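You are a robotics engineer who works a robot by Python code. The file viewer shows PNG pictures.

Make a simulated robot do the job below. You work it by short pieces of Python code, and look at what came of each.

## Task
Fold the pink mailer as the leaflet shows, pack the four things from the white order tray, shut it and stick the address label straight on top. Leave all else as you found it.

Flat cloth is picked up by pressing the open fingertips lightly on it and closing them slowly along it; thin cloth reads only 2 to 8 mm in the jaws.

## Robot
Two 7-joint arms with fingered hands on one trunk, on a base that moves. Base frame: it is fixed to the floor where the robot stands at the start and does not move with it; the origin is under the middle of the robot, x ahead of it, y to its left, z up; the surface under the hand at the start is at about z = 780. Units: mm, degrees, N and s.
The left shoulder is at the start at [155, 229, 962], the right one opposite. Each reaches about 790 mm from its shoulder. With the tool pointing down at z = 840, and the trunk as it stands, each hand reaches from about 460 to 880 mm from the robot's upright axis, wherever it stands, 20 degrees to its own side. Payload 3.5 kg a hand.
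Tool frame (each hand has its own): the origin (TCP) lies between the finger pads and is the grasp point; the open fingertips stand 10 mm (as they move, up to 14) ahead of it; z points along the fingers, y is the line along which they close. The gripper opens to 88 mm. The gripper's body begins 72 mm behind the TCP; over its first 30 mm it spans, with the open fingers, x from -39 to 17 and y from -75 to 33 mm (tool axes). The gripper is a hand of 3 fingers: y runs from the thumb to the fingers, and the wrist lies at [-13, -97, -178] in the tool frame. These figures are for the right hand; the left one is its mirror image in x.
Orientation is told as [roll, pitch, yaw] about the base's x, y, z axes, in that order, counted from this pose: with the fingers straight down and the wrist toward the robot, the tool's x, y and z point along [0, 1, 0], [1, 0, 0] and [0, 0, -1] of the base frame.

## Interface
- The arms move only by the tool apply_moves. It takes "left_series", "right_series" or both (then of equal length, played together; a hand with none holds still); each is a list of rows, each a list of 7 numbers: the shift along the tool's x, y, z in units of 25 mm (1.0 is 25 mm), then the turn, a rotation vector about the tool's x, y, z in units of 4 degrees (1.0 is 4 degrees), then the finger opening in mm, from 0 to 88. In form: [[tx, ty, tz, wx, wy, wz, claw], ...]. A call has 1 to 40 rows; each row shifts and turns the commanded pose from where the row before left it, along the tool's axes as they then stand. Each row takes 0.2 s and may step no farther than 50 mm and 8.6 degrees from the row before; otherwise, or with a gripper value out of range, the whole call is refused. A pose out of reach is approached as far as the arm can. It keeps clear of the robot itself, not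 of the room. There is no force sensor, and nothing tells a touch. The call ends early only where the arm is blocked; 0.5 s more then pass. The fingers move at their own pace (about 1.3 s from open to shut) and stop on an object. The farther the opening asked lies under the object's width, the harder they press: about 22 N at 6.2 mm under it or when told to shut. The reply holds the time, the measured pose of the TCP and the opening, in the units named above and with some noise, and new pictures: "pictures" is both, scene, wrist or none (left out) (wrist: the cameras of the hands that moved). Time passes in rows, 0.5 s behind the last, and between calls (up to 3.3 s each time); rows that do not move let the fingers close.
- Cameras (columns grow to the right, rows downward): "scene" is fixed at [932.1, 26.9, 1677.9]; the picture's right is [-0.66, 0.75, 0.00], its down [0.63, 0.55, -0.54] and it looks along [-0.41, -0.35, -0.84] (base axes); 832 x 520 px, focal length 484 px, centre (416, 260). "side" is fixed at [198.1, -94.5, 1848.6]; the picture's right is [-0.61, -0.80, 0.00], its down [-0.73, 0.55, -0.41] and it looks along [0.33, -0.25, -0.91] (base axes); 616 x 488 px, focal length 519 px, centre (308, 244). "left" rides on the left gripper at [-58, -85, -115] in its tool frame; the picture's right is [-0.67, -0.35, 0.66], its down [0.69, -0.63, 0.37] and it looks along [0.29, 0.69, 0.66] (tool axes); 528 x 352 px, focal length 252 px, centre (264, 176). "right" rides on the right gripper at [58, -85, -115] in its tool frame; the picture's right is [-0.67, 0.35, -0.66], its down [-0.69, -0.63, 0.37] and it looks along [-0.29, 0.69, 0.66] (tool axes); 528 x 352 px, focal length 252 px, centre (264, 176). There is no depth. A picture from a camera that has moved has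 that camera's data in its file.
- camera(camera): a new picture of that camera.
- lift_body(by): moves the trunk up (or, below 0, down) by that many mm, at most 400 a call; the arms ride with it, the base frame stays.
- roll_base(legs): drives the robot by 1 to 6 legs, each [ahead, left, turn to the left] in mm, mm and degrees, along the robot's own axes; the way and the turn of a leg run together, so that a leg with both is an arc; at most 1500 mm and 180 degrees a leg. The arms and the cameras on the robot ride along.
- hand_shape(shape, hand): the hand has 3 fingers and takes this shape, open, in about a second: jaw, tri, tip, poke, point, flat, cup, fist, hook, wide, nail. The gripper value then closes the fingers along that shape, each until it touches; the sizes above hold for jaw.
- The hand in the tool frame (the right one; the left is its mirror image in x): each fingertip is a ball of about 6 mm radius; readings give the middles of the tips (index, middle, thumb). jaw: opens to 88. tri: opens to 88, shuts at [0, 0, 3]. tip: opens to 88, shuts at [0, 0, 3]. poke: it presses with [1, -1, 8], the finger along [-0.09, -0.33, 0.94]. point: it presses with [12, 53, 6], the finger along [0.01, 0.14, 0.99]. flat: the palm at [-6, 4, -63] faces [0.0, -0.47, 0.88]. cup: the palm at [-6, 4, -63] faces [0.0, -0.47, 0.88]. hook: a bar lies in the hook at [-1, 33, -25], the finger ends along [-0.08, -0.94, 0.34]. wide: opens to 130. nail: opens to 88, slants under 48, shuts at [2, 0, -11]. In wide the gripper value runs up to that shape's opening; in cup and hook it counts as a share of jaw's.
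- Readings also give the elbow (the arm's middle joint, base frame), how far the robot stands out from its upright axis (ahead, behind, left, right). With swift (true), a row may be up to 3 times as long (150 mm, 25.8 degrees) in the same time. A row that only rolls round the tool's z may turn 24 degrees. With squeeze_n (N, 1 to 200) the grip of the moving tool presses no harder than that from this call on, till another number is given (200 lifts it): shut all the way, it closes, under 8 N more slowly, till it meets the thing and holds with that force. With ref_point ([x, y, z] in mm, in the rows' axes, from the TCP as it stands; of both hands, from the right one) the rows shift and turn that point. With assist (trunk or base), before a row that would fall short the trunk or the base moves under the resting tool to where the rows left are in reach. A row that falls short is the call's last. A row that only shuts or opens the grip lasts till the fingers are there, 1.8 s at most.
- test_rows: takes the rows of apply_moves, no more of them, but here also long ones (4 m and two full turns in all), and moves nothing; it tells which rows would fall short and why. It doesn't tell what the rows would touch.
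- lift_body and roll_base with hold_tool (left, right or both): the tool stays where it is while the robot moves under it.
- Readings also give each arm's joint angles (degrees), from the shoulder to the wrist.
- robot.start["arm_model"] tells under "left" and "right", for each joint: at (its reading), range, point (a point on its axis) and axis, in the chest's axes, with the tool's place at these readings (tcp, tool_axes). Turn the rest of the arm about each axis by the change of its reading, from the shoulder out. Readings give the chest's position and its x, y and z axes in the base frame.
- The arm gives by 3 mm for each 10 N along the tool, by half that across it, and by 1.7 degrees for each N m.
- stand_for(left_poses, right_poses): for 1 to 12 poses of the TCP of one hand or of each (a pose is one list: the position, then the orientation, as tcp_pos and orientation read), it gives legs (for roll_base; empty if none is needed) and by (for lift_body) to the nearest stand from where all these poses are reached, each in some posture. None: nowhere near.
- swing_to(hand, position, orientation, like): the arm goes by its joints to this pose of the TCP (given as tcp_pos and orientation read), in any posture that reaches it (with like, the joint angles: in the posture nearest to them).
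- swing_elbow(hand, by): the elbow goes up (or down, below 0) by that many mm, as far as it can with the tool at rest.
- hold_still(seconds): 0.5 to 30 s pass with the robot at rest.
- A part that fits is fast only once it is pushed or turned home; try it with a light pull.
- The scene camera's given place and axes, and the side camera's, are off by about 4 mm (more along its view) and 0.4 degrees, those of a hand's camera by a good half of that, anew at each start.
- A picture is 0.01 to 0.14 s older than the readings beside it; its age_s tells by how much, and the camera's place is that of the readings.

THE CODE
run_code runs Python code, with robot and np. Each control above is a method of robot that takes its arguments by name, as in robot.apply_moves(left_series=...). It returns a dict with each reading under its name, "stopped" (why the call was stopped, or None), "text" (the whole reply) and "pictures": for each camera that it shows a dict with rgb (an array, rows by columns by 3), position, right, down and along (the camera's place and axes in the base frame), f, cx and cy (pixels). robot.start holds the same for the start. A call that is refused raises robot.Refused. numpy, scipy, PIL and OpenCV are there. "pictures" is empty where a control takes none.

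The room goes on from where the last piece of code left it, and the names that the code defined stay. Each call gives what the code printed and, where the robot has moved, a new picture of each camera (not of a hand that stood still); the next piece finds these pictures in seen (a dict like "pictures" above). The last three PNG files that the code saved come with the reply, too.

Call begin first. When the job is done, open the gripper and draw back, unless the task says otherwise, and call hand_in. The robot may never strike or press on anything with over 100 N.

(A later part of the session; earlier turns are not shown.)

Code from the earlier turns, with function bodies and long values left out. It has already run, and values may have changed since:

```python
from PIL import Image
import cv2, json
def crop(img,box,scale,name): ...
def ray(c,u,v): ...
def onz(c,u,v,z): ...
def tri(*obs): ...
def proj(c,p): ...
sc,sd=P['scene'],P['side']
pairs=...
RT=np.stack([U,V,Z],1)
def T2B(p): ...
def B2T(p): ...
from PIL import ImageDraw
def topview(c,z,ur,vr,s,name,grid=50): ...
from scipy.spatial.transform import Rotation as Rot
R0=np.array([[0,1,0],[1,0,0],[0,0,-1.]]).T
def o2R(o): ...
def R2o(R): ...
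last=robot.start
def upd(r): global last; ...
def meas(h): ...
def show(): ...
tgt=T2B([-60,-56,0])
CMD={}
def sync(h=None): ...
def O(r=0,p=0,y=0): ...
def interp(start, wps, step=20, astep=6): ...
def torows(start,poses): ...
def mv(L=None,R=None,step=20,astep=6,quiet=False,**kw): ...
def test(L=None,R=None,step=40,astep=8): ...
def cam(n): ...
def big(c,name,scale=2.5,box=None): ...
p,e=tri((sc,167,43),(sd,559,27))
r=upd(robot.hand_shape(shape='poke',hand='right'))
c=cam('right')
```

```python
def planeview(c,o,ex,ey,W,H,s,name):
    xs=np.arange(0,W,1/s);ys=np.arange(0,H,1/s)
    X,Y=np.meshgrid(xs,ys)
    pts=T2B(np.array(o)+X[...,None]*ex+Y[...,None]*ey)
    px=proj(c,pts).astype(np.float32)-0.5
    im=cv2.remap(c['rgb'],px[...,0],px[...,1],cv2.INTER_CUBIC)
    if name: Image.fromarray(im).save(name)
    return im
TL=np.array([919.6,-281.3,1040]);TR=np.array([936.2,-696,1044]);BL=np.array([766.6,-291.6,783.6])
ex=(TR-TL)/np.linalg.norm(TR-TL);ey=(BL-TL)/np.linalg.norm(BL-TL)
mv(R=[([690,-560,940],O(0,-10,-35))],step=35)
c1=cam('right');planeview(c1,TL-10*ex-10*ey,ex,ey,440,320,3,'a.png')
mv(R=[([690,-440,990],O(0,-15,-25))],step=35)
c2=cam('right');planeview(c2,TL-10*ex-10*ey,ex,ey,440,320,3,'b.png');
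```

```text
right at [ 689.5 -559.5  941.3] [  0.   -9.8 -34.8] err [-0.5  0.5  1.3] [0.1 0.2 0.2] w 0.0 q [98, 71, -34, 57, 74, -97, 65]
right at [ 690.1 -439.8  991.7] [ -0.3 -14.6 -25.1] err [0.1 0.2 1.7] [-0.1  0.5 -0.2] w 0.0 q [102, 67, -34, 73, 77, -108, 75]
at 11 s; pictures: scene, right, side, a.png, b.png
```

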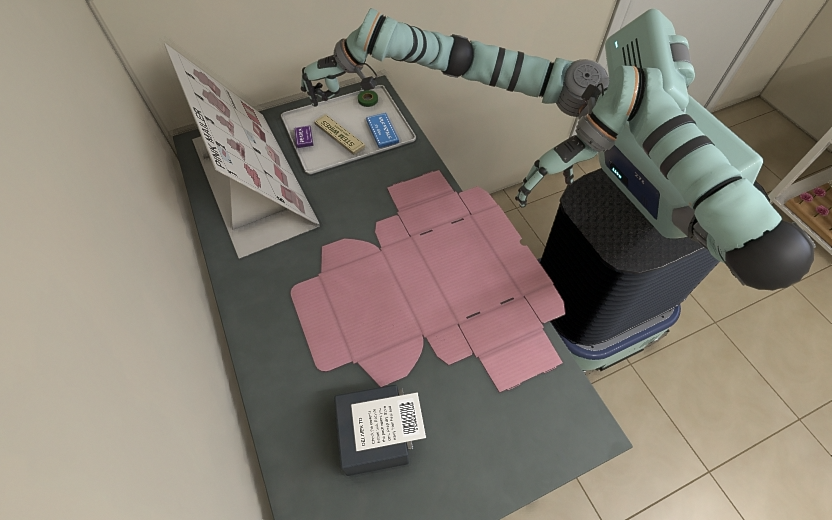

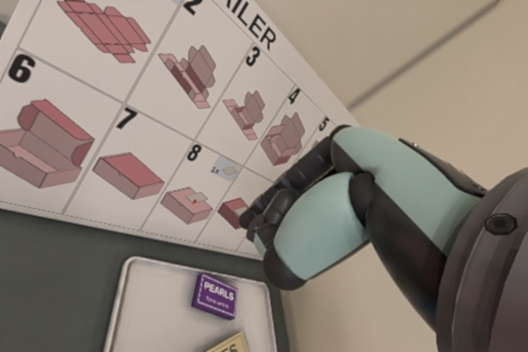

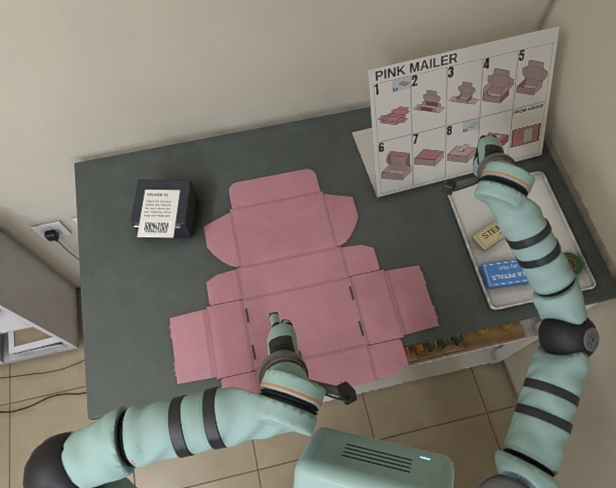

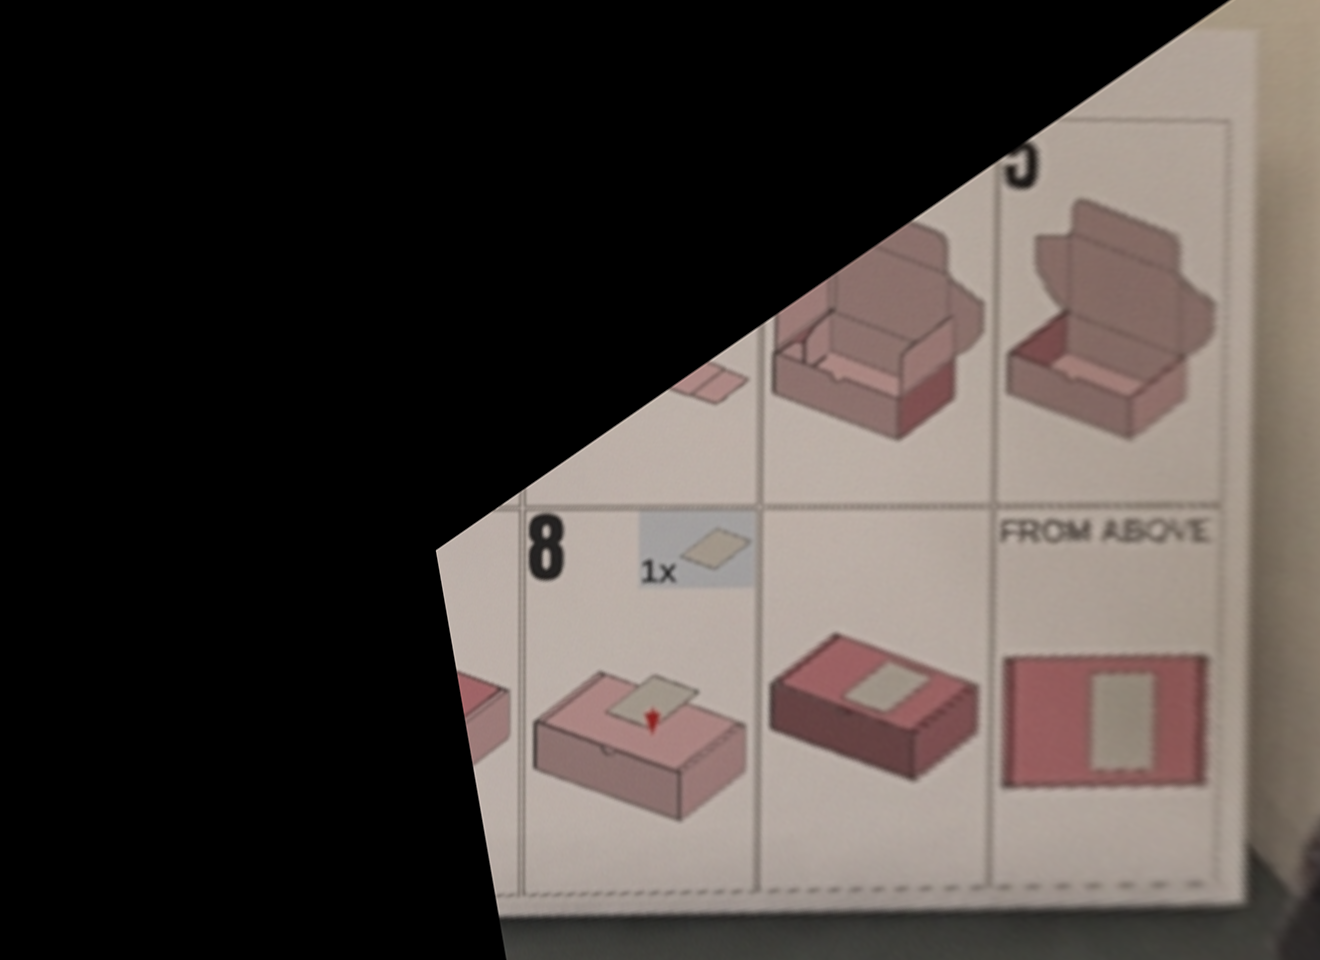

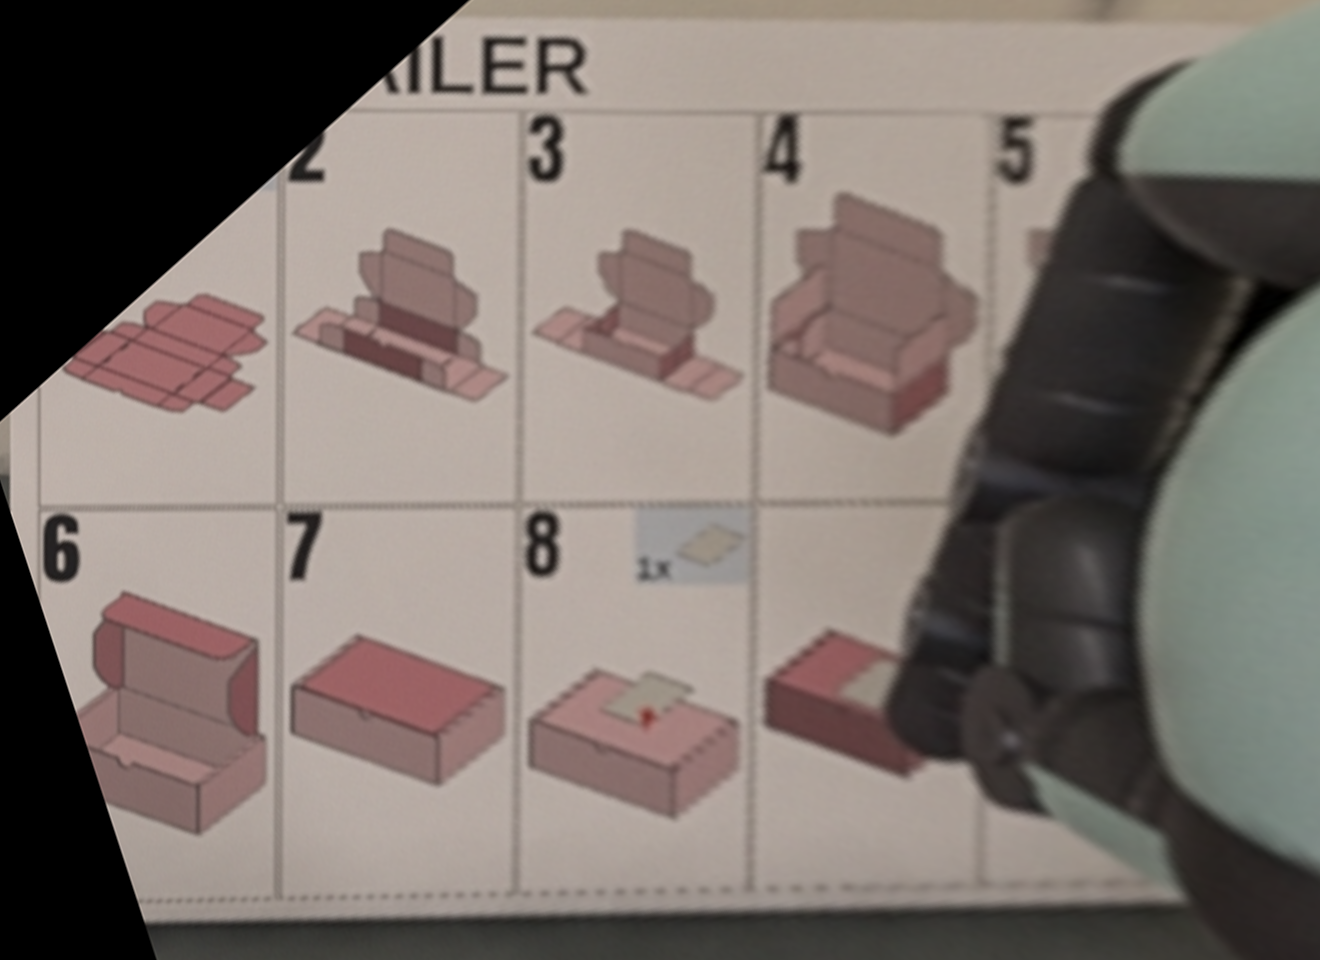

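```python
r=upd(robot.hand_shape(shape='poke',hand='left'))
views=[]
mv(R=[([560,-330,930],O(0,10,20))],L=[([560,200,930],O(0,10,-20))],step=35)
views+= [('right',cam('right')),('left',cam('left'))]
topview(views[0][1],783,(340,760),(-380,120),2.6,'a.png')
topview(views[1][1],783,(340,760),(-220,280),2.6,'b.png')
```

```text
left at [559. 202. 932.] [  0.3  10.  -19.6] err [-1.  2.  2.] [ 0.3 -0.1  0.3] w 0.0 q [114, 80, -62, 93, 126, -100, 53]
right at [ 559.2 -330.3  931. ] [-0.2 10.1 20.3] err [-0.8 -0.3  1. ] [-0.2  0.   0.3] w 0.0 q [95, 74, -31, 93, 125, -120, 61]
at 15 s; pictures: scene, right, left, side, a.png, b.png
```

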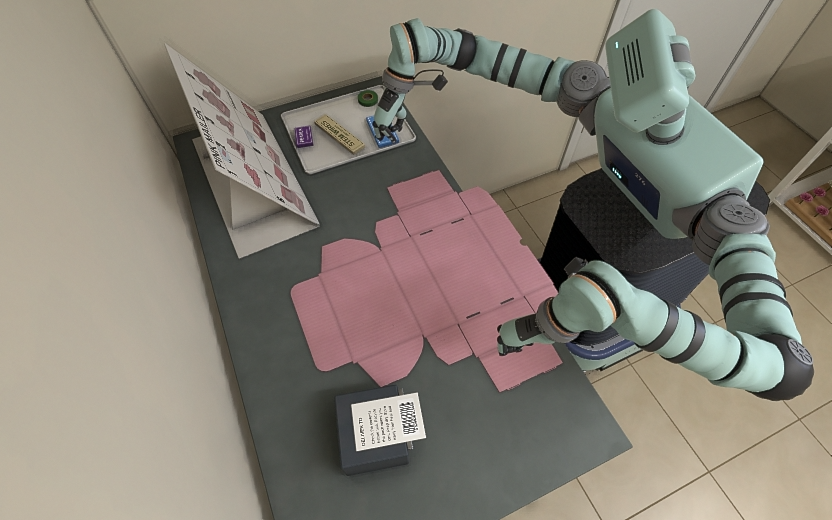

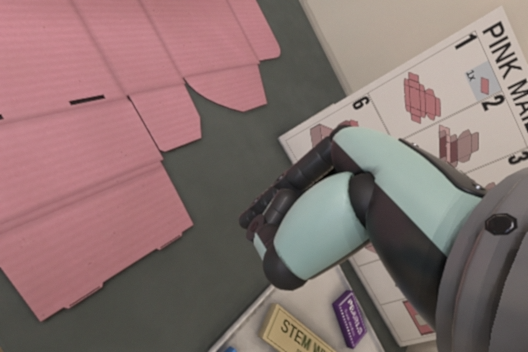

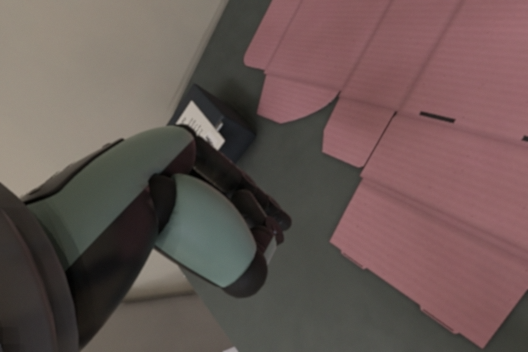

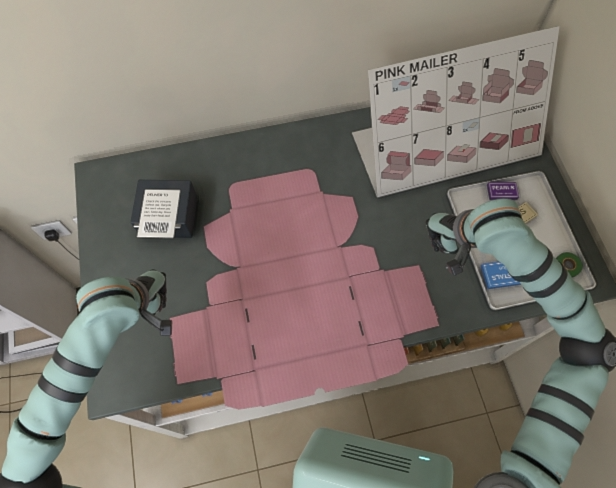

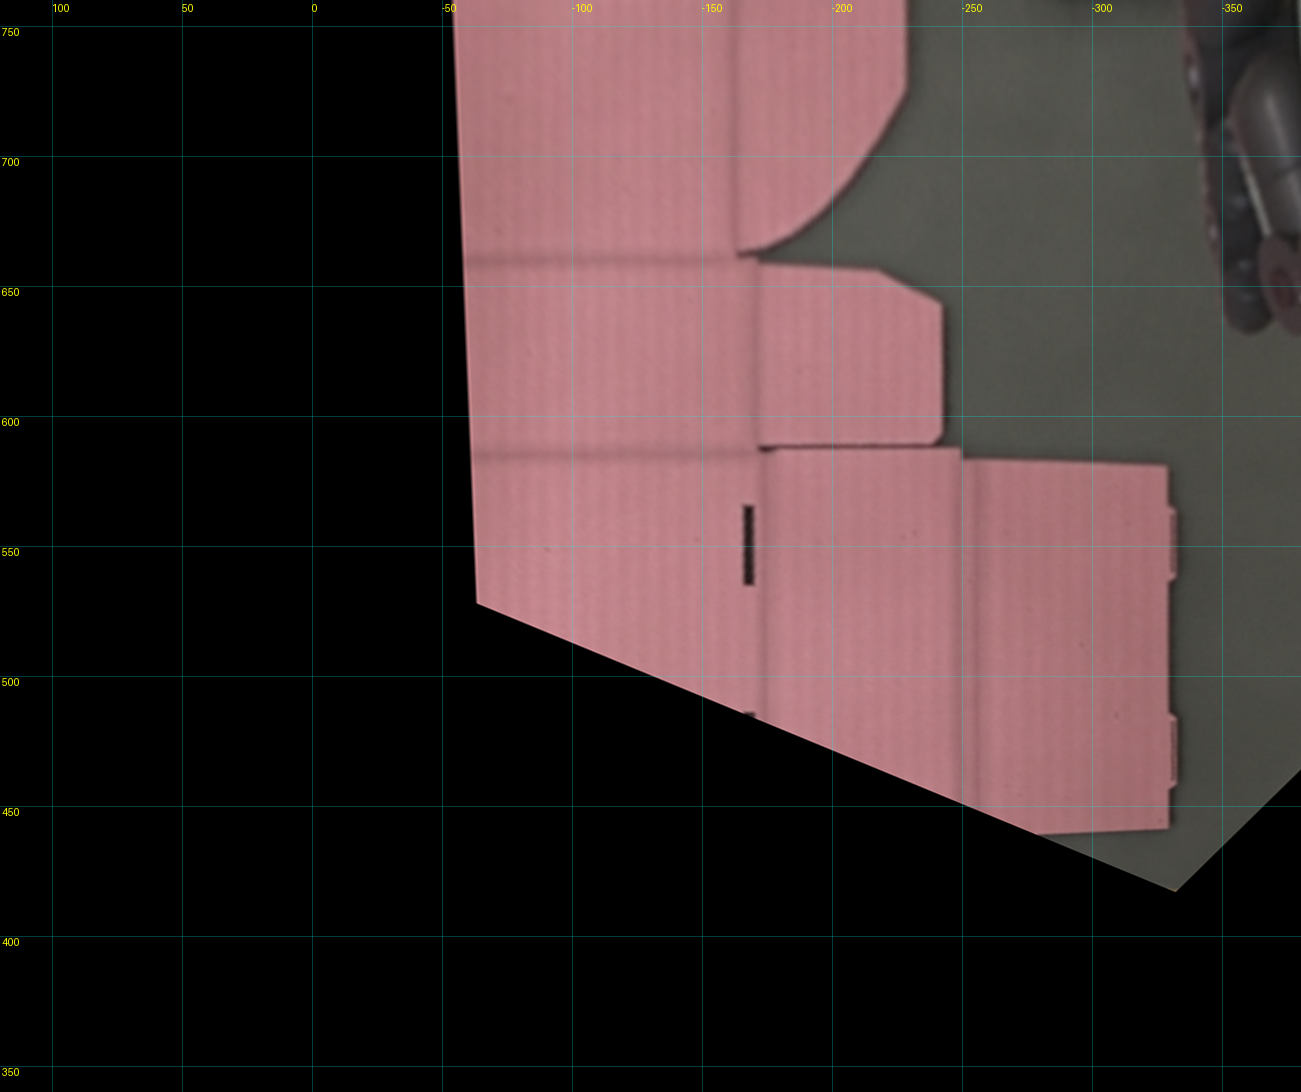

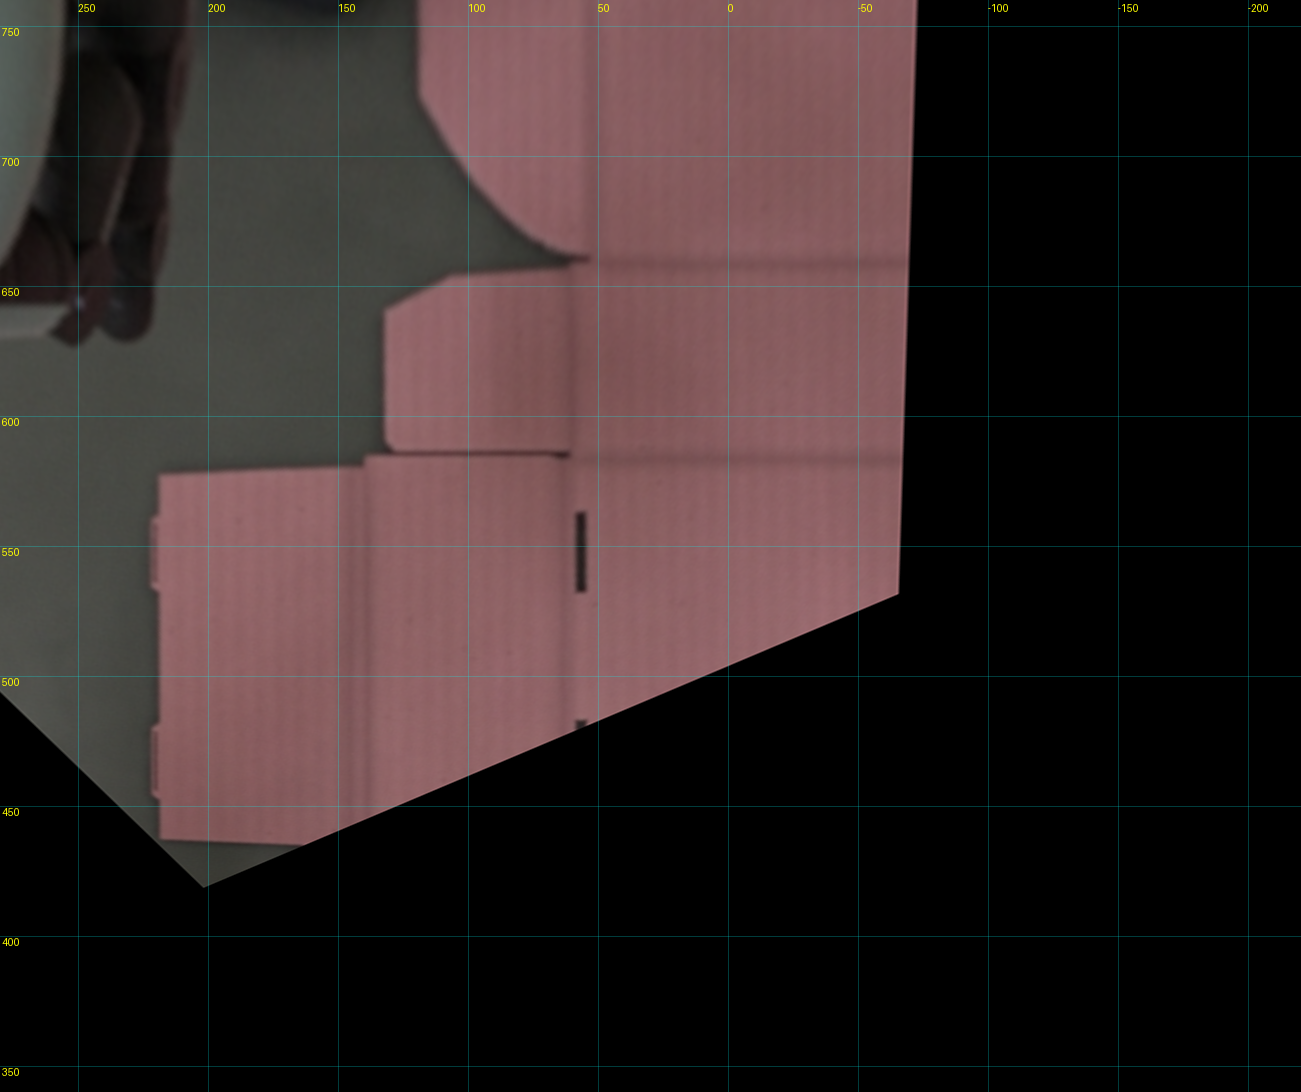

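```python
def tips(h):
    p,R=meas(h);return p+np.array(last[h+'_fingertips'])@R.T
mv(R=[([520,-380,810],O(0,0,10))],L=[([520,180,810],O(0,0,-10))],step=30)
for z in [800,796,794,793,792,791,790,789,788,787,786]:
    mv(R=[([520,-380,z],)],L=[([520,180,z],)],quiet=True)
    print(z,[(round(meas(h)[0][2]-z,1),tips(h)[0].round(1).tolist(),last[h+'_fingertips'][0]) for h in('left','right')])
```

```text
left at [520.  183.2 812.7] [  0.2   0.  -10. ] err [0.  3.2 2.7] [ 0.2 -0.  -0. ] w 0.0 q [97, 89, -63, 122, 93, -77, 75]
right at [ 516.7 -381.1  812.7] [-0.3  0.2 10.4] err [-3.3 -1.1  2.7] [-0.3  0.1  0.4] w 0.0 q [50, 88, -9, 117, 100, -86, 58]
800 [(np.float64(2.5), [518.1, 179.6, 799.5], [-1.6, 0.8, 3.0]), (np.float64(1.5), [515.9, -378.3, 798.4], [2.0, 0.7, 3.1])]
796 [(np.float64(4.1), [518.7, 178.3, 797.1], [-1.6, 0.8, 3.0]), (np.float64(1.2), [515.8, -378.8, 794.1], [2.0, 0.7, 3.1])]
794 [(np.float64(3.1), [518.5, 179.1, 794.1], [-1.6, 0.8, 3.0]), (np.float64(2.6), [518.4, -378.7, 793.5], [2.0, 0.7, 3.1])]
793 [(np.float64(2.4), [520.1, 180.8, 792.4], [-1.6, 0.8, 3.0]), (np.float64(2.5), [517.7, -378.5, 792.4], [2.0, 0.7, 3.1])]
792 [(np.float64(2.4), [518.8, 180.8, 791.4], [-1.6, 0.8, 3.0]), (np.float64(0.3), [518.8, -379.9, 789.2], [2.0, 0.7, 3.1])]
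791 [(np.float64(1.6), [518.5, 180.1, 789.6], [-1.6, 0.8, 3.0]), (np.float64(2.3), [518.7, -378.9, 790.2], [2.0, 0.7, 3.1])]
790 [(np.float64(2.5), [521.1, 180.4, 789.5], [-1.6, 0.8, 3.0]), (np.float64(3.3), [518.7, -378.9, 790.2], [2.0, 0.7, 3.1])]
789 [(np.float64(3.4), [521.1, 180.4, 789.4], [-1.6, 0.8, 3.0]), (np.float64(2.6), [518.1, -378.7, 788.5], [2.0, 0.7, 3.1])]
788 [(np.float64(4.2), [520.7, 180.2, 788.9], [-1.9, 0.4, 3.3]), (np.float64(1.3), [518.1, -378.2, 786.2], [2.0, 0.7, 3.1])]
787 [(np.float64(5.4), [519.0, 180.6, 789.4], [-1.9, 1.0, 3.0]), (np.float64(1.5), [519.8, -379.6, 785.5], [2.2, 0.6, 3.0])]
786 [(np.float64(6.3), [519.1, 180.5, 789.3], [-1.9, 1.0, 3.0]), (np.float64(2.4), [519.8, -379.3, 785.4], [2.2, 0.6, 3.0])]
at 24 s; pictures: scene, right, left, side
```

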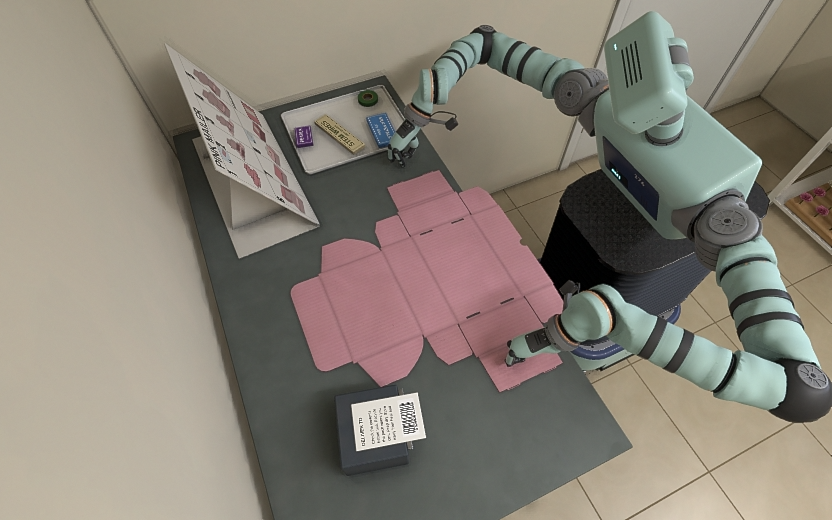

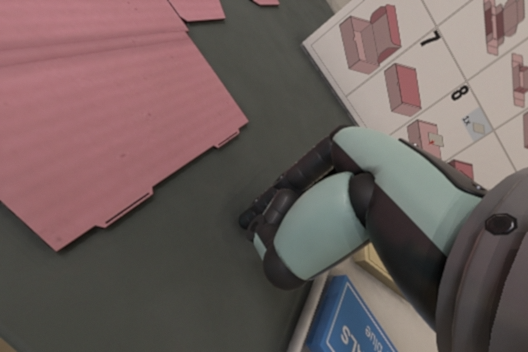

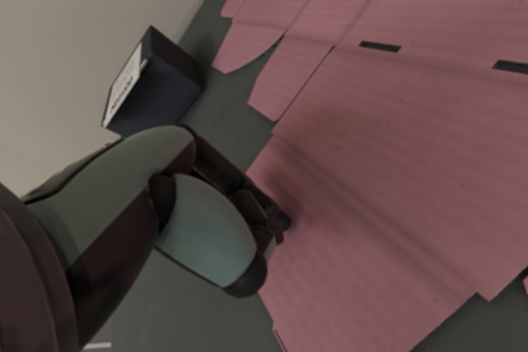

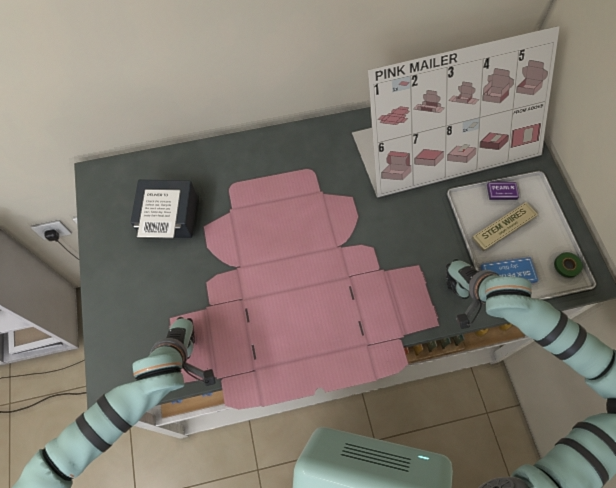

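```python
mv(L=[([520,180,800],)],quiet=True)
for z in [785,784,783]:
    mv(R=[([520,-380,z],)],quiet=True)
    print(z,[(round(meas(h)[0][2]-z,1),tips(h)[0].round(1).tolist(),last[h+'_fingertips'][0]) for h in('right',)])
mv(R=[([520,-380,800],)])
mv(R=[([540,-420,830],O(0,0,45))])
c=cam('right');big(c,'a.png',3)
```

```text
785 [(np.float64(4.4), [516.8, -377.9, 787.0], [2.2, -0.9, 2.4])]
784 [(np.float64(5.9), [516.3, -377.7, 787.5], [2.2, -0.9, 2.4])]
783 [(np.float64(6.4), [516.5, -377.6, 787.0], [2.2, -0.9, 2.4])]
right at [ 518.3 -382.   802.8] [-0.2  0.3 10.5] err [-1.7 -2.   2.8] [-0.3  0.3  0.5] w 0.0 q [49, 87, -10, 117, 98, -84, 58]
right at [ 538.  -422.3  832.4] [ 0.3  0.  45. ] err [-2.  -2.3  2.4] [0.2 0.2 0. ] w 0.0 q [55, 82, -5, 94, 127, -94, 6]
at 29 s; pictures: scene, right, left, side, a.png
```

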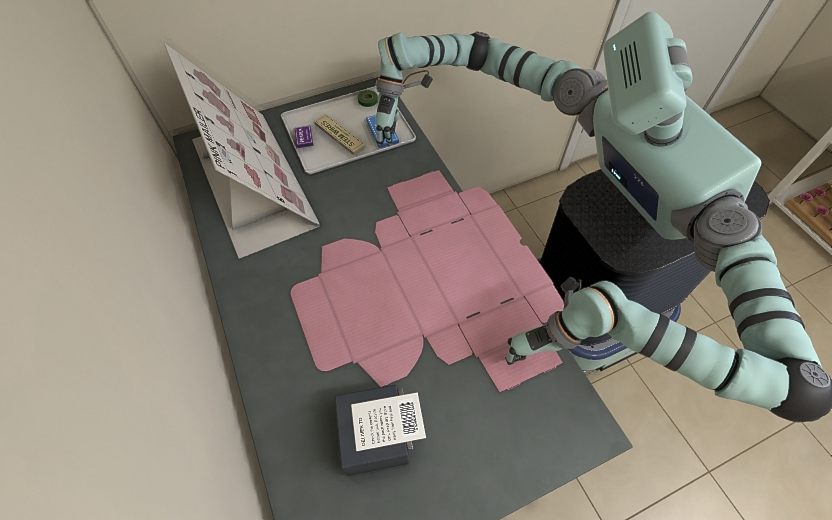

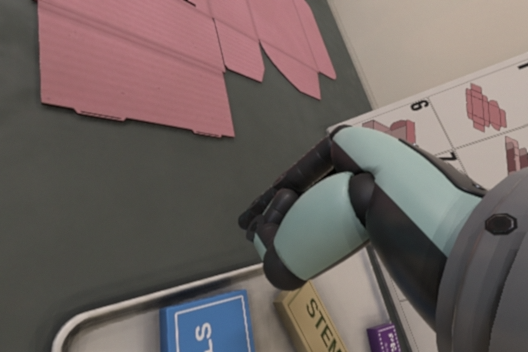

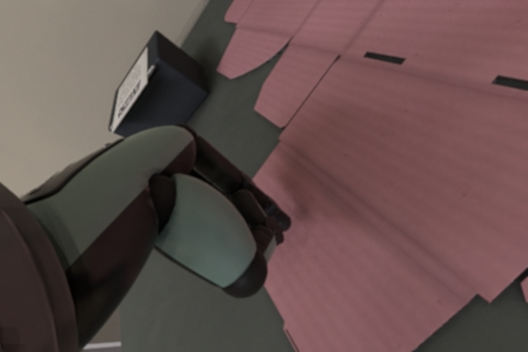

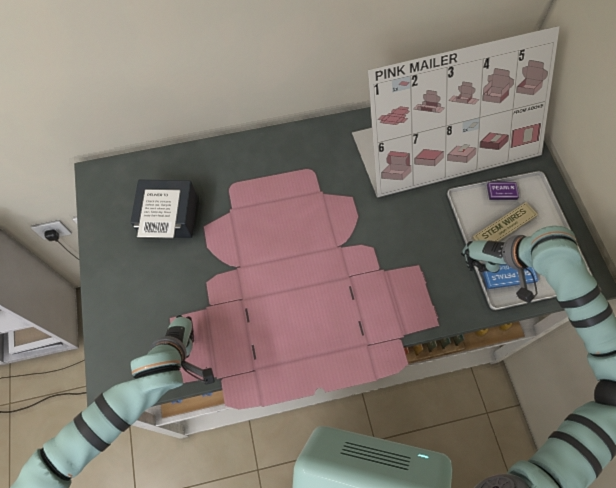

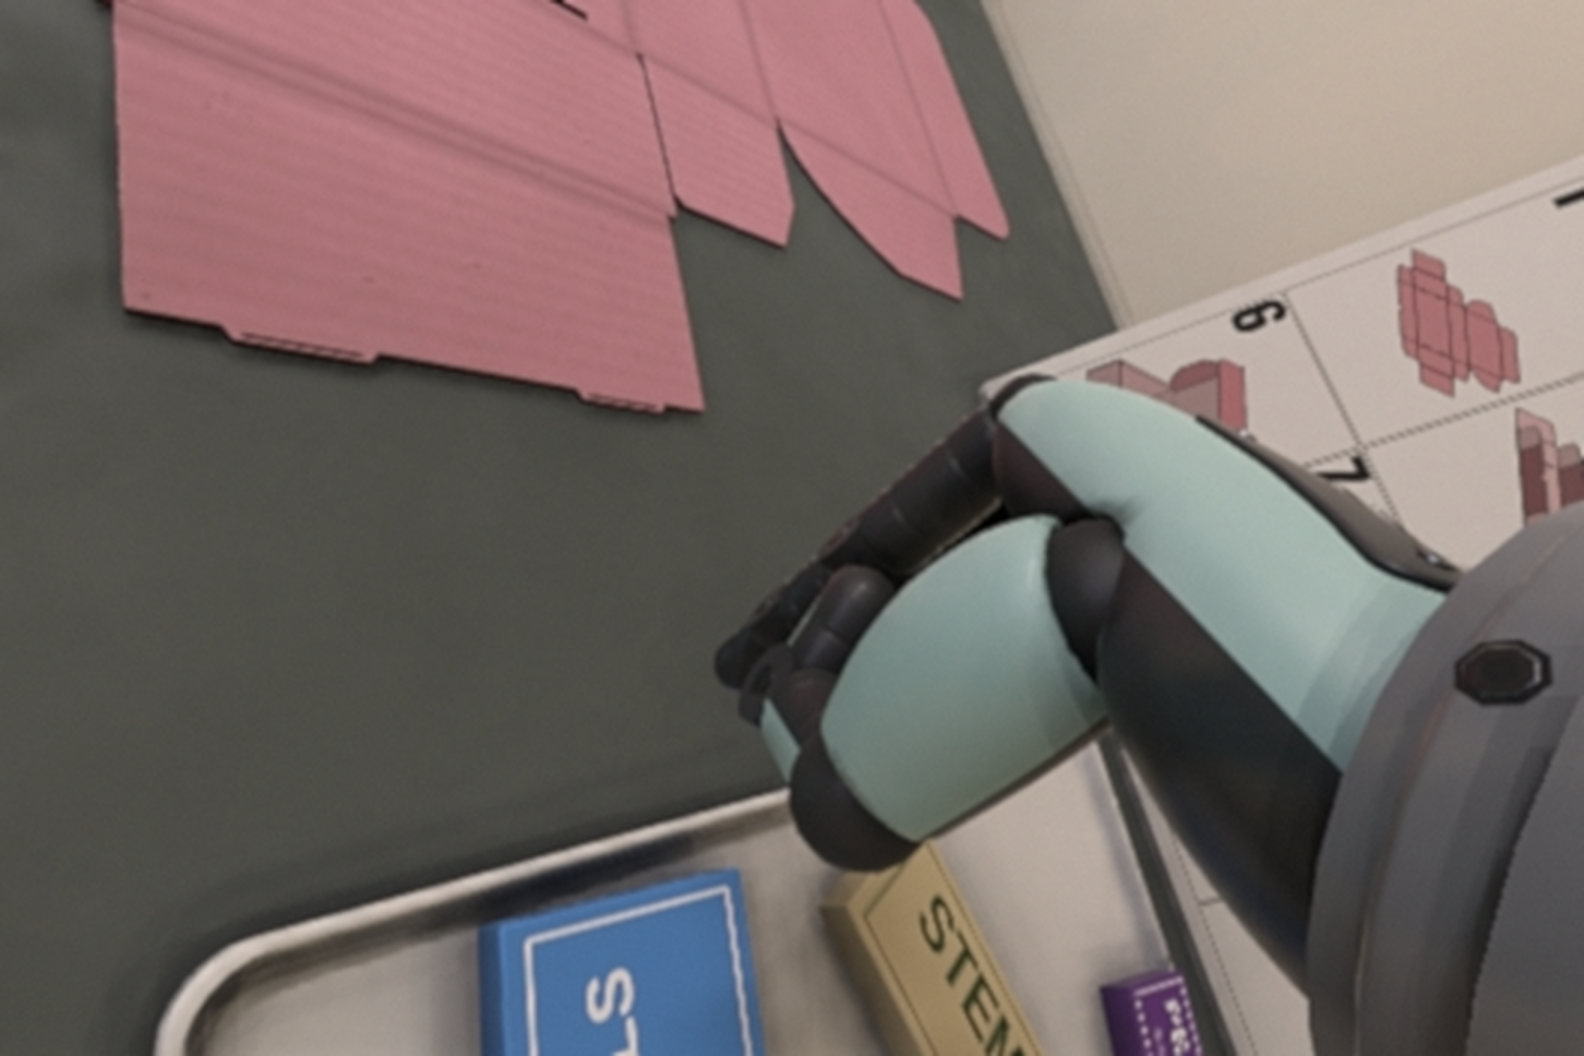

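```python
mv(R=[([560,-380,900],O(0,0,20)),([560,-150,930],O(0,0,0))],L=[([520,180,900],),([540,60,960],O(0,-40,-70))],step=35)
def resync(n=3):
    acc={h:[] for h in CMD}
    for i in range(n):
        upd(robot.hold_still(seconds=0.5))
        for h in CMD: acc[h].append(meas(h))
    for h in CMD:
        p=np.mean([a[0] for a in acc[h]],0);R=Rot.from_matrix([a[1] for a in acc[h]]).mean().as_matrix()
        print(h,'resync by',(p-CMD[h][0]).round(1),'spread',np.std([a[0] for a in acc[h]],0).round(2))
        CMD[h]=(p,R,CMD[h][2])
resync()
def handview(c,h,s=2.2):
    p,R=meas(h)
    im=planeview(c,p+R@np.array([0,110,-190]),-R[:,1],R[:,2],260,220,s,None)
    im=Image.fromarray(im);d=ImageDraw.Draw(im,'RGBA')
    for y in range(-140,111,20):
        x=(110-y)*s;d.line([(x,0),(x,im.height)],fill=(0,255,255,70));d.text((x,2),str(y),fill=(255,255,0,255))
    for z in range(-180,31,20):
        y=(z+190)*s;d.line([(0,y),(im.width,y)],fill=(0,255,255,70));d.text((2,y),str(z),fill=(255,255,0,255))
    d.text((200,20),last[h+'_shape']+str(last[h+'_width']),fill=(255,0,0,255))
    return np.array(im)
ims=[handview(cam('left'),'right')]
Image.fromarray(ims[0]).save('a.png')
```

```text
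left at [538.4  60.6 961.8] [  0.1 -40.2 -70.1] err [-1.6  0.6  1.8] [-0.2 -0.1 -0. ] w 0.0 q [81, 74, -30, 104, 139, -49, -20]
right at [ 559.9 -149.8  930.8] [-0.1  0.2  0.1] err [-0.1  0.2  0.8] [-0.1  0.2  0.1] w 0.0 q [114, 56, -54, 102, 110, -122, 109]
left resync by [-2.2  0.3  1.4] spread [0. 0. 0.]
right resync by [-0.1  0.4  0.8] spread [0. 0. 0.]
at 34 s; pictures: scene, right, left, side, a.png
```

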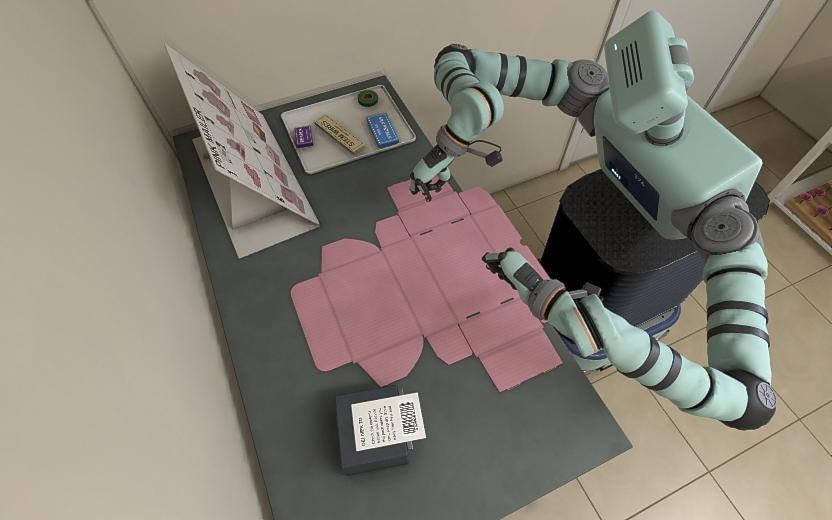

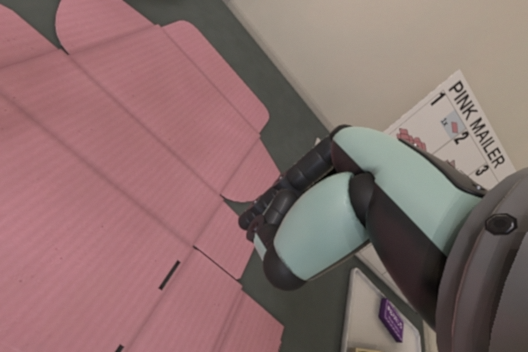

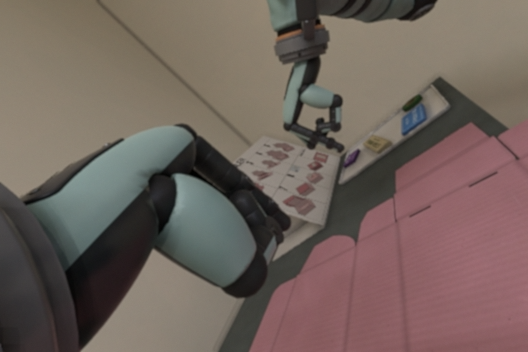

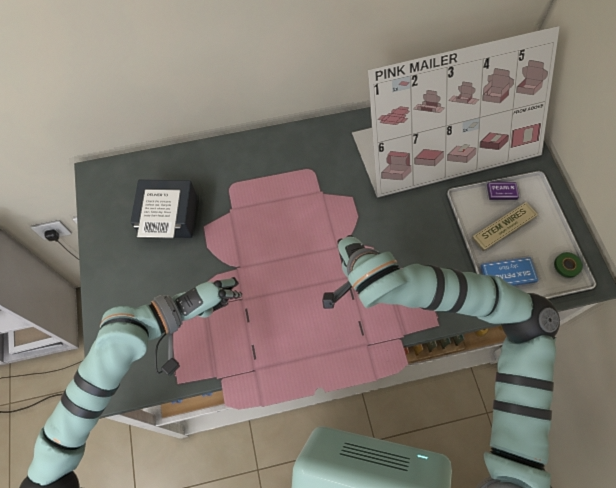

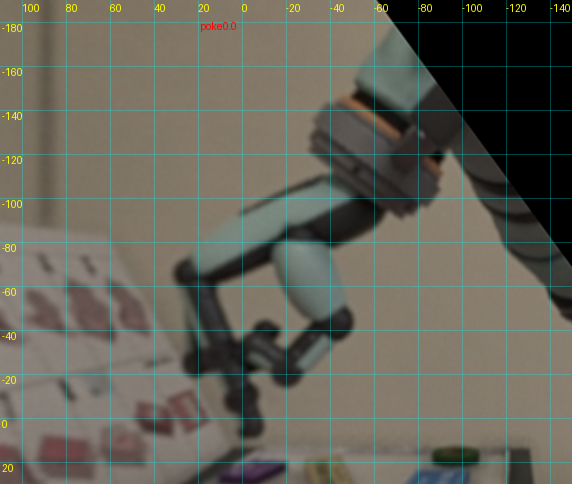

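```python
mv(L=[([540,10,965],)],quiet=True)
ims=[]
for sh,w in [('point',None),('jaw',88),('jaw',0),('nail',48),('nail',0),('hook',88),('flat',None),('wide',130),('tip',0)]:
    if last['right_shape']!=sh: upd(robot.hand_shape(shape=sh,hand='right'))
    if w is not None: mv(R=[(None,None,w)],quiet=True); upd(robot.hold_still(seconds=0.6))
    print(sh,w,last['right_width'],last['right_fingertips'])
    ims.append(handview(cam('left'),'right',2.0))
Image.fromarray(np.vstack([np.hstack(ims[i:i+3]) for i in(0,3,6)])).save('a.png')
```

```text
point None 0.0 [[12.2, 55.9, -2.5], [-8.3, -6.9, -43.0], [16.5, 28.6, -22.6]]
jaw 88 82.3 [[5.1, 50.2, 2.1], [-8.4, 49.8, 4.5], [0.1, -49.7, 0.8]]
jaw 0 0.2 [[4.5, -2.0, 1.9], [-10.8, 0.5, 2.3], [-1.6, 1.0, 0.9]]
nail 48 47.8 [[-0.6, 29.1, -10.1], [-8.0, -3.0, -40.2], [-0.8, -30.7, -11.6]]
nail 0 0.0 [[3.7, 1.4, -10.8], [-6.5, -3.9, -42.2], [1.9, -5.2, -12.0]]
hook 88 39.7 [[7.3, 27.8, -14.4], [-9.3, 31.0, -8.8], [41.5, 40.7, -35.3]]
flat None 80.6 [[8.9, 78.9, -18.9], [-9.2, 85.8, -12.3], [35.0, 46.9, -39.0]]
wide 130 129.6 [[5.2, 71.9, -12.9], [-8.8, 71.0, -10.8], [0.4, -71.4, -13.1]]
tip 0 0.0 [[2.5, 0.5, 2.7], [-8.6, -3.0, -44.6], [-2.1, -6.3, 2.1]]
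at 61 s; pictures: scene, left, side, a.png
```

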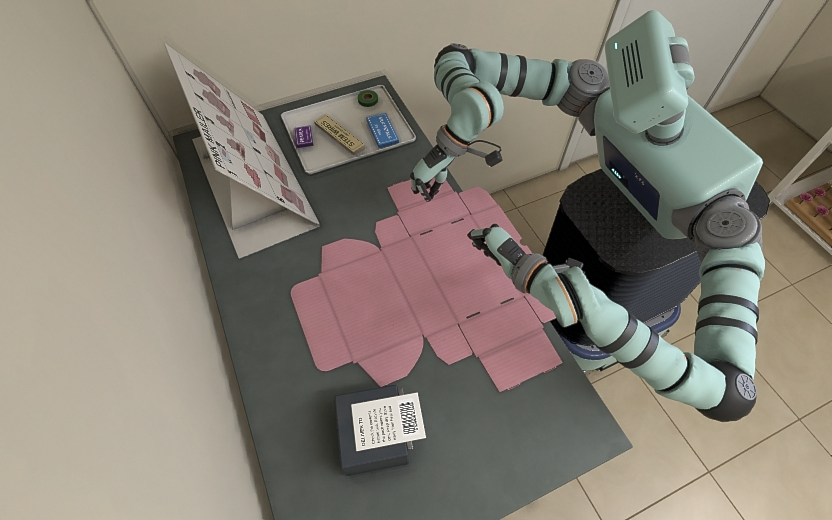

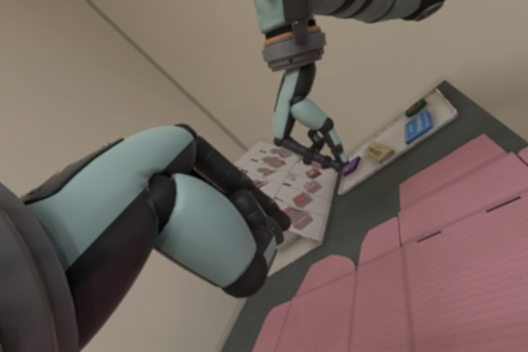

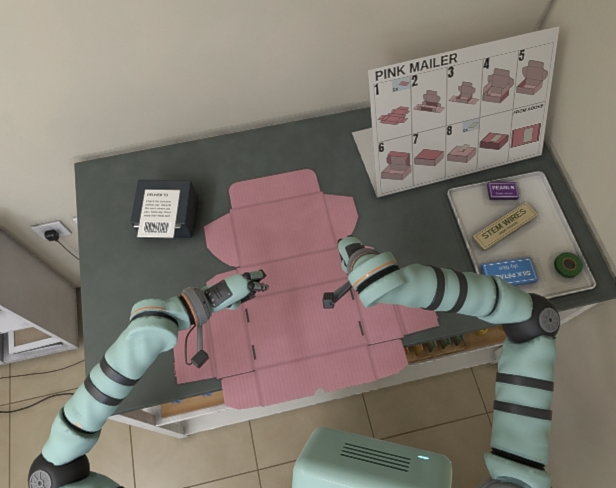

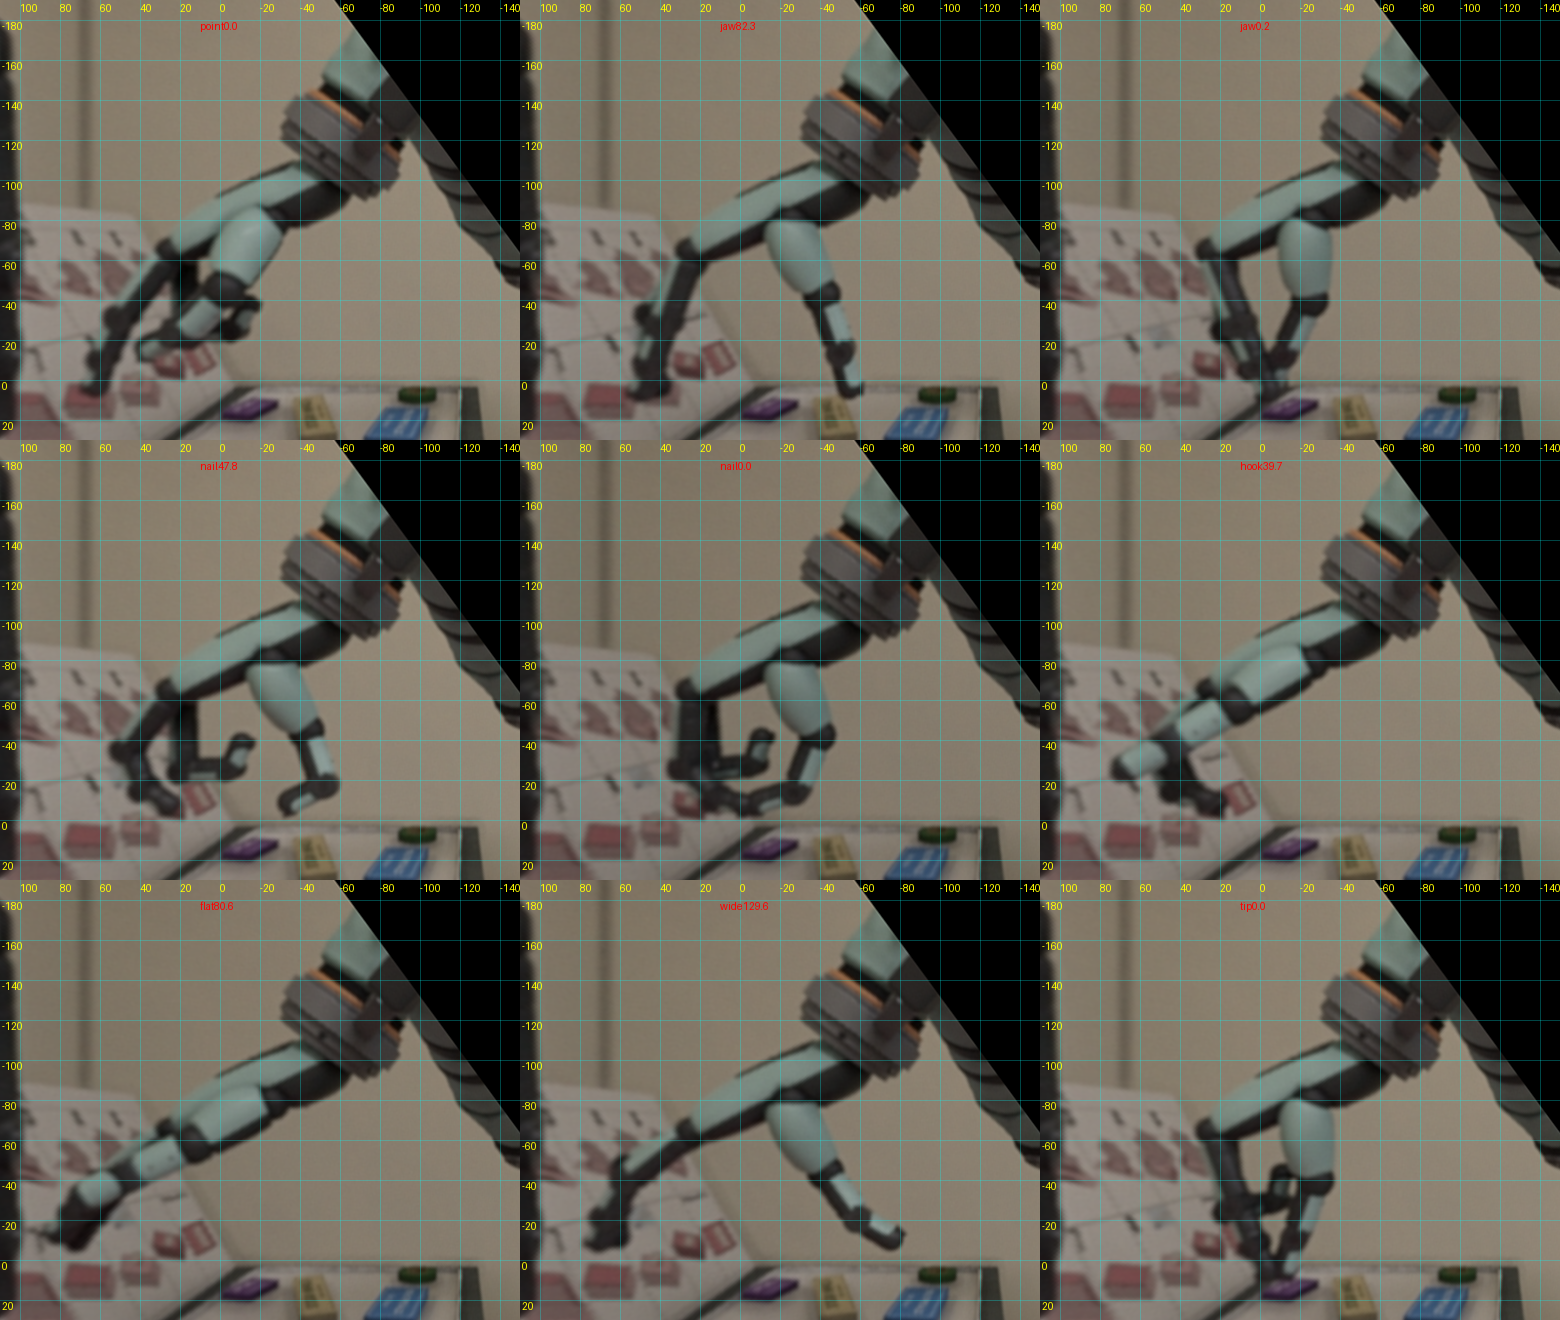

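```python
from scipy.optimize import least_squares
BOX={'c':np.array([509.5,-55.5,783.]),'yaw':0.}
def rect(a0,a1,b0,b1): return [(a0,b0),(a1,b0),(a1,b1),(a0,b1)]
PAN={}  # name:(parent,hinge point,axis,polygon)
PAN['base']=(None,None,None,rect(-75,75,-118.5,118.5))
PAN['F']=('base',(-75,0),(0,1,0),rect(-149,-75,-115.5,115.5))
PAN['B']=('base',(75,0),(0,-1,0),rect(75,150,-115.5,115.5))
PAN['lid']=('B',(150,0),(0,-1,0),rect(150,298,-108,108))
PAN['tuck']=('lid',(298,0),(0,-1,0),[(298,-105),(350,-105),(363,-99),(369,-86),(369,86),(363,99),(350,105),(298,105)])
for n,s_ in(('L',1),('R',-1)):
    PAN['Fe'+n]=('F',(0,115.5*s_),(s_,0,0),[(-78,115.5*s_),(-78,187.4*s_),(-133,187.4*s_),(-146,163*s_),(-148.5,115.5*s_)])
    PAN['Be'+n]=('B',(0,115.5*s_),(s_,0,0),[(78,115.5*s_),(78,187.4*s_),(133,187.4*s_),(146,163*s_),(148.5,115.5*s_)])
    PAN['D'+n]=('lid',(0,108*s_),(s_,0,0),[(a,b*s_) for a,b in[(152,108),(155,120),(161,131),(180,151),(214,174),(268,174),(292,108)]])
    PAN['S'+n]=('base',(0,118.5*s_),(s_,0,0),rect(-77,77,118.5*s_,193.7*s_))
    PAN['P'+n]=('S'+n,(0,193.7*s_),(s_,0,0),rect(-72.5,72.5,193.7*s_,200.3*s_))
    PAN['I'+n]=('P'+n,(0,200.3*s_),(s_,0,0),[(-72.5,200.3*s_),(72.5,200.3*s_),(70,274*s_),(-70,274*s_)])
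ANG={k:0. for k in PAN}
def boxT(box=None):
    box=box or BOX;T=np.eye(4);T[:3,:3]=Rot.from_euler('z',box['yaw'],degrees=True).as_matrix();T[:3,3]=box['c'];return T
def panT(n,ang=None,box=None):
    ang=ang or ANG
    par,hp,ax,_=PAN[n]
    if par is None: return boxT(box)
    T=np.eye(4);Rm=Rot.from_rotvec(np.radians(ang[n])*np.array(ax,float)).as_matrix();h=np.array([hp[0],hp[1],-1.5])
    T[:3,:3]=Rm;T[:3,3]=h-Rm@h
    return panT(par,ang,box)@T
def pp(n,a,b,c=0,**over):
    ang=dict(ANG);ang.update(over);return (panT(n,ang)@np.array([a,b,c,1.]))[:3]
def poly(n,ang=None,box=None):
    q=np.array([(a,b,0,1.) for a,b in PAN[n][3]]);return (q@panT(n,ang,box).T)[:,:3]
mp={'Lin_back':(70,274),'Lin_front':(-70,274),'Rin_front':(-70,-274),'base_FL':(-77.5,118),'base_BL':(77.5,118),'base_FR':(-77.5,-118),'base_BR':(77.5,-118),'lidL':(299,110),'lidR':(299,-110),'dustL':(268,174)}
CORR={}
def fix(c,name):
    if name not in CORR or c.get('fixed'): return c
    x=CORR[name];Rm=Rot.from_rotvec(np.radians(x[3:])).as_matrix();d=dict(c)
    d['position']=c['position']+x[:3]
    for k in('right','down','along'): d[k]=Rm@c[k]
    d['fixed']=True
    return d
for name,c,i,off in(('scene',sc,0,(270,150)),('side',sd,1,(120,150))):
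    def res(x):
        CORR[name]=x;d=fix(c,name)
        r_=[proj(d,T2B(pp('base',*mp[k])))-(np.array(off)+np.array(pairs[k][i])/4) for k in mp]
        return np.r_[np.ravel(r_)/0.4,x[:3]/4,x[3:]/0.35]
    o=least_squares(res,np.zeros(6));res(o.x);print(name,o.x.round(2),(o.fun[:20]*0.4).round(1))
def cam(n):
    r=robot.camera(camera=n);return fix(r['pictures'][n],n)
def overlay(c,scale=3,box=None,draw=True,names=None):
    H,W=c['rgb'].shape[:2]
    if box is None: box=(0,0,W,H)
    im=Image.fromarray(c['rgb']).crop(box);im=im.resize((int(im.width*scale),int(im.height*scale)),Image.LANCZOS)
    d=ImageDraw.Draw(im,'RGBA')
    if draw:
      for n in (names or PAN):
        q=T2B(poly(n))
        if ((q-c['position'])@c['along']).min()<10: continue
        px=(proj(c,q)-np.array(box[:2]))*scale
        d.line([tuple(x) for x in px]+[tuple(px[0])],fill=(0,255,255,170),width=1)
    return im
SB=(270,110,600,410);DB=(140,150,460,430)
def look(draw=True,scale=2.6,name='a.png'):
    global cs,cd
    cs=cam('scene');cd=cam('side')
    a=overlay(cs,scale,SB,draw);b=overlay(cd,scale,DB,draw)
    im=Image.new('RGB',(a.width+b.width,max(a.height,b.height)));im.paste(a,(0,0));im.paste(b,(a.width,0));im.save(name)
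look()
```

```text
scene [-0.39 -4.69 -1.8   0.03  0.02  0.  ] [-0.4 -0.1  0.1 -0.3  0.2 -0.1 -0.  -0.2 -0.1 -0.5  0.6  0.2  0.1  0.7
  0.5  0.3 -0.4 -0.1 -0.4  0.1]
side [-2.95  2.03 -3.53  0.15 -0.11  0.06] [ 0.1 -0.2  0.3  0.2 -0.4  0.2  0.1  0.2 -0.1  0.1  0.3  0.3 -0.4  0.
 -0.4 -0.1 -0.1 -0.4  0.5 -0.2]
at 61 s; pictures: a.png
```

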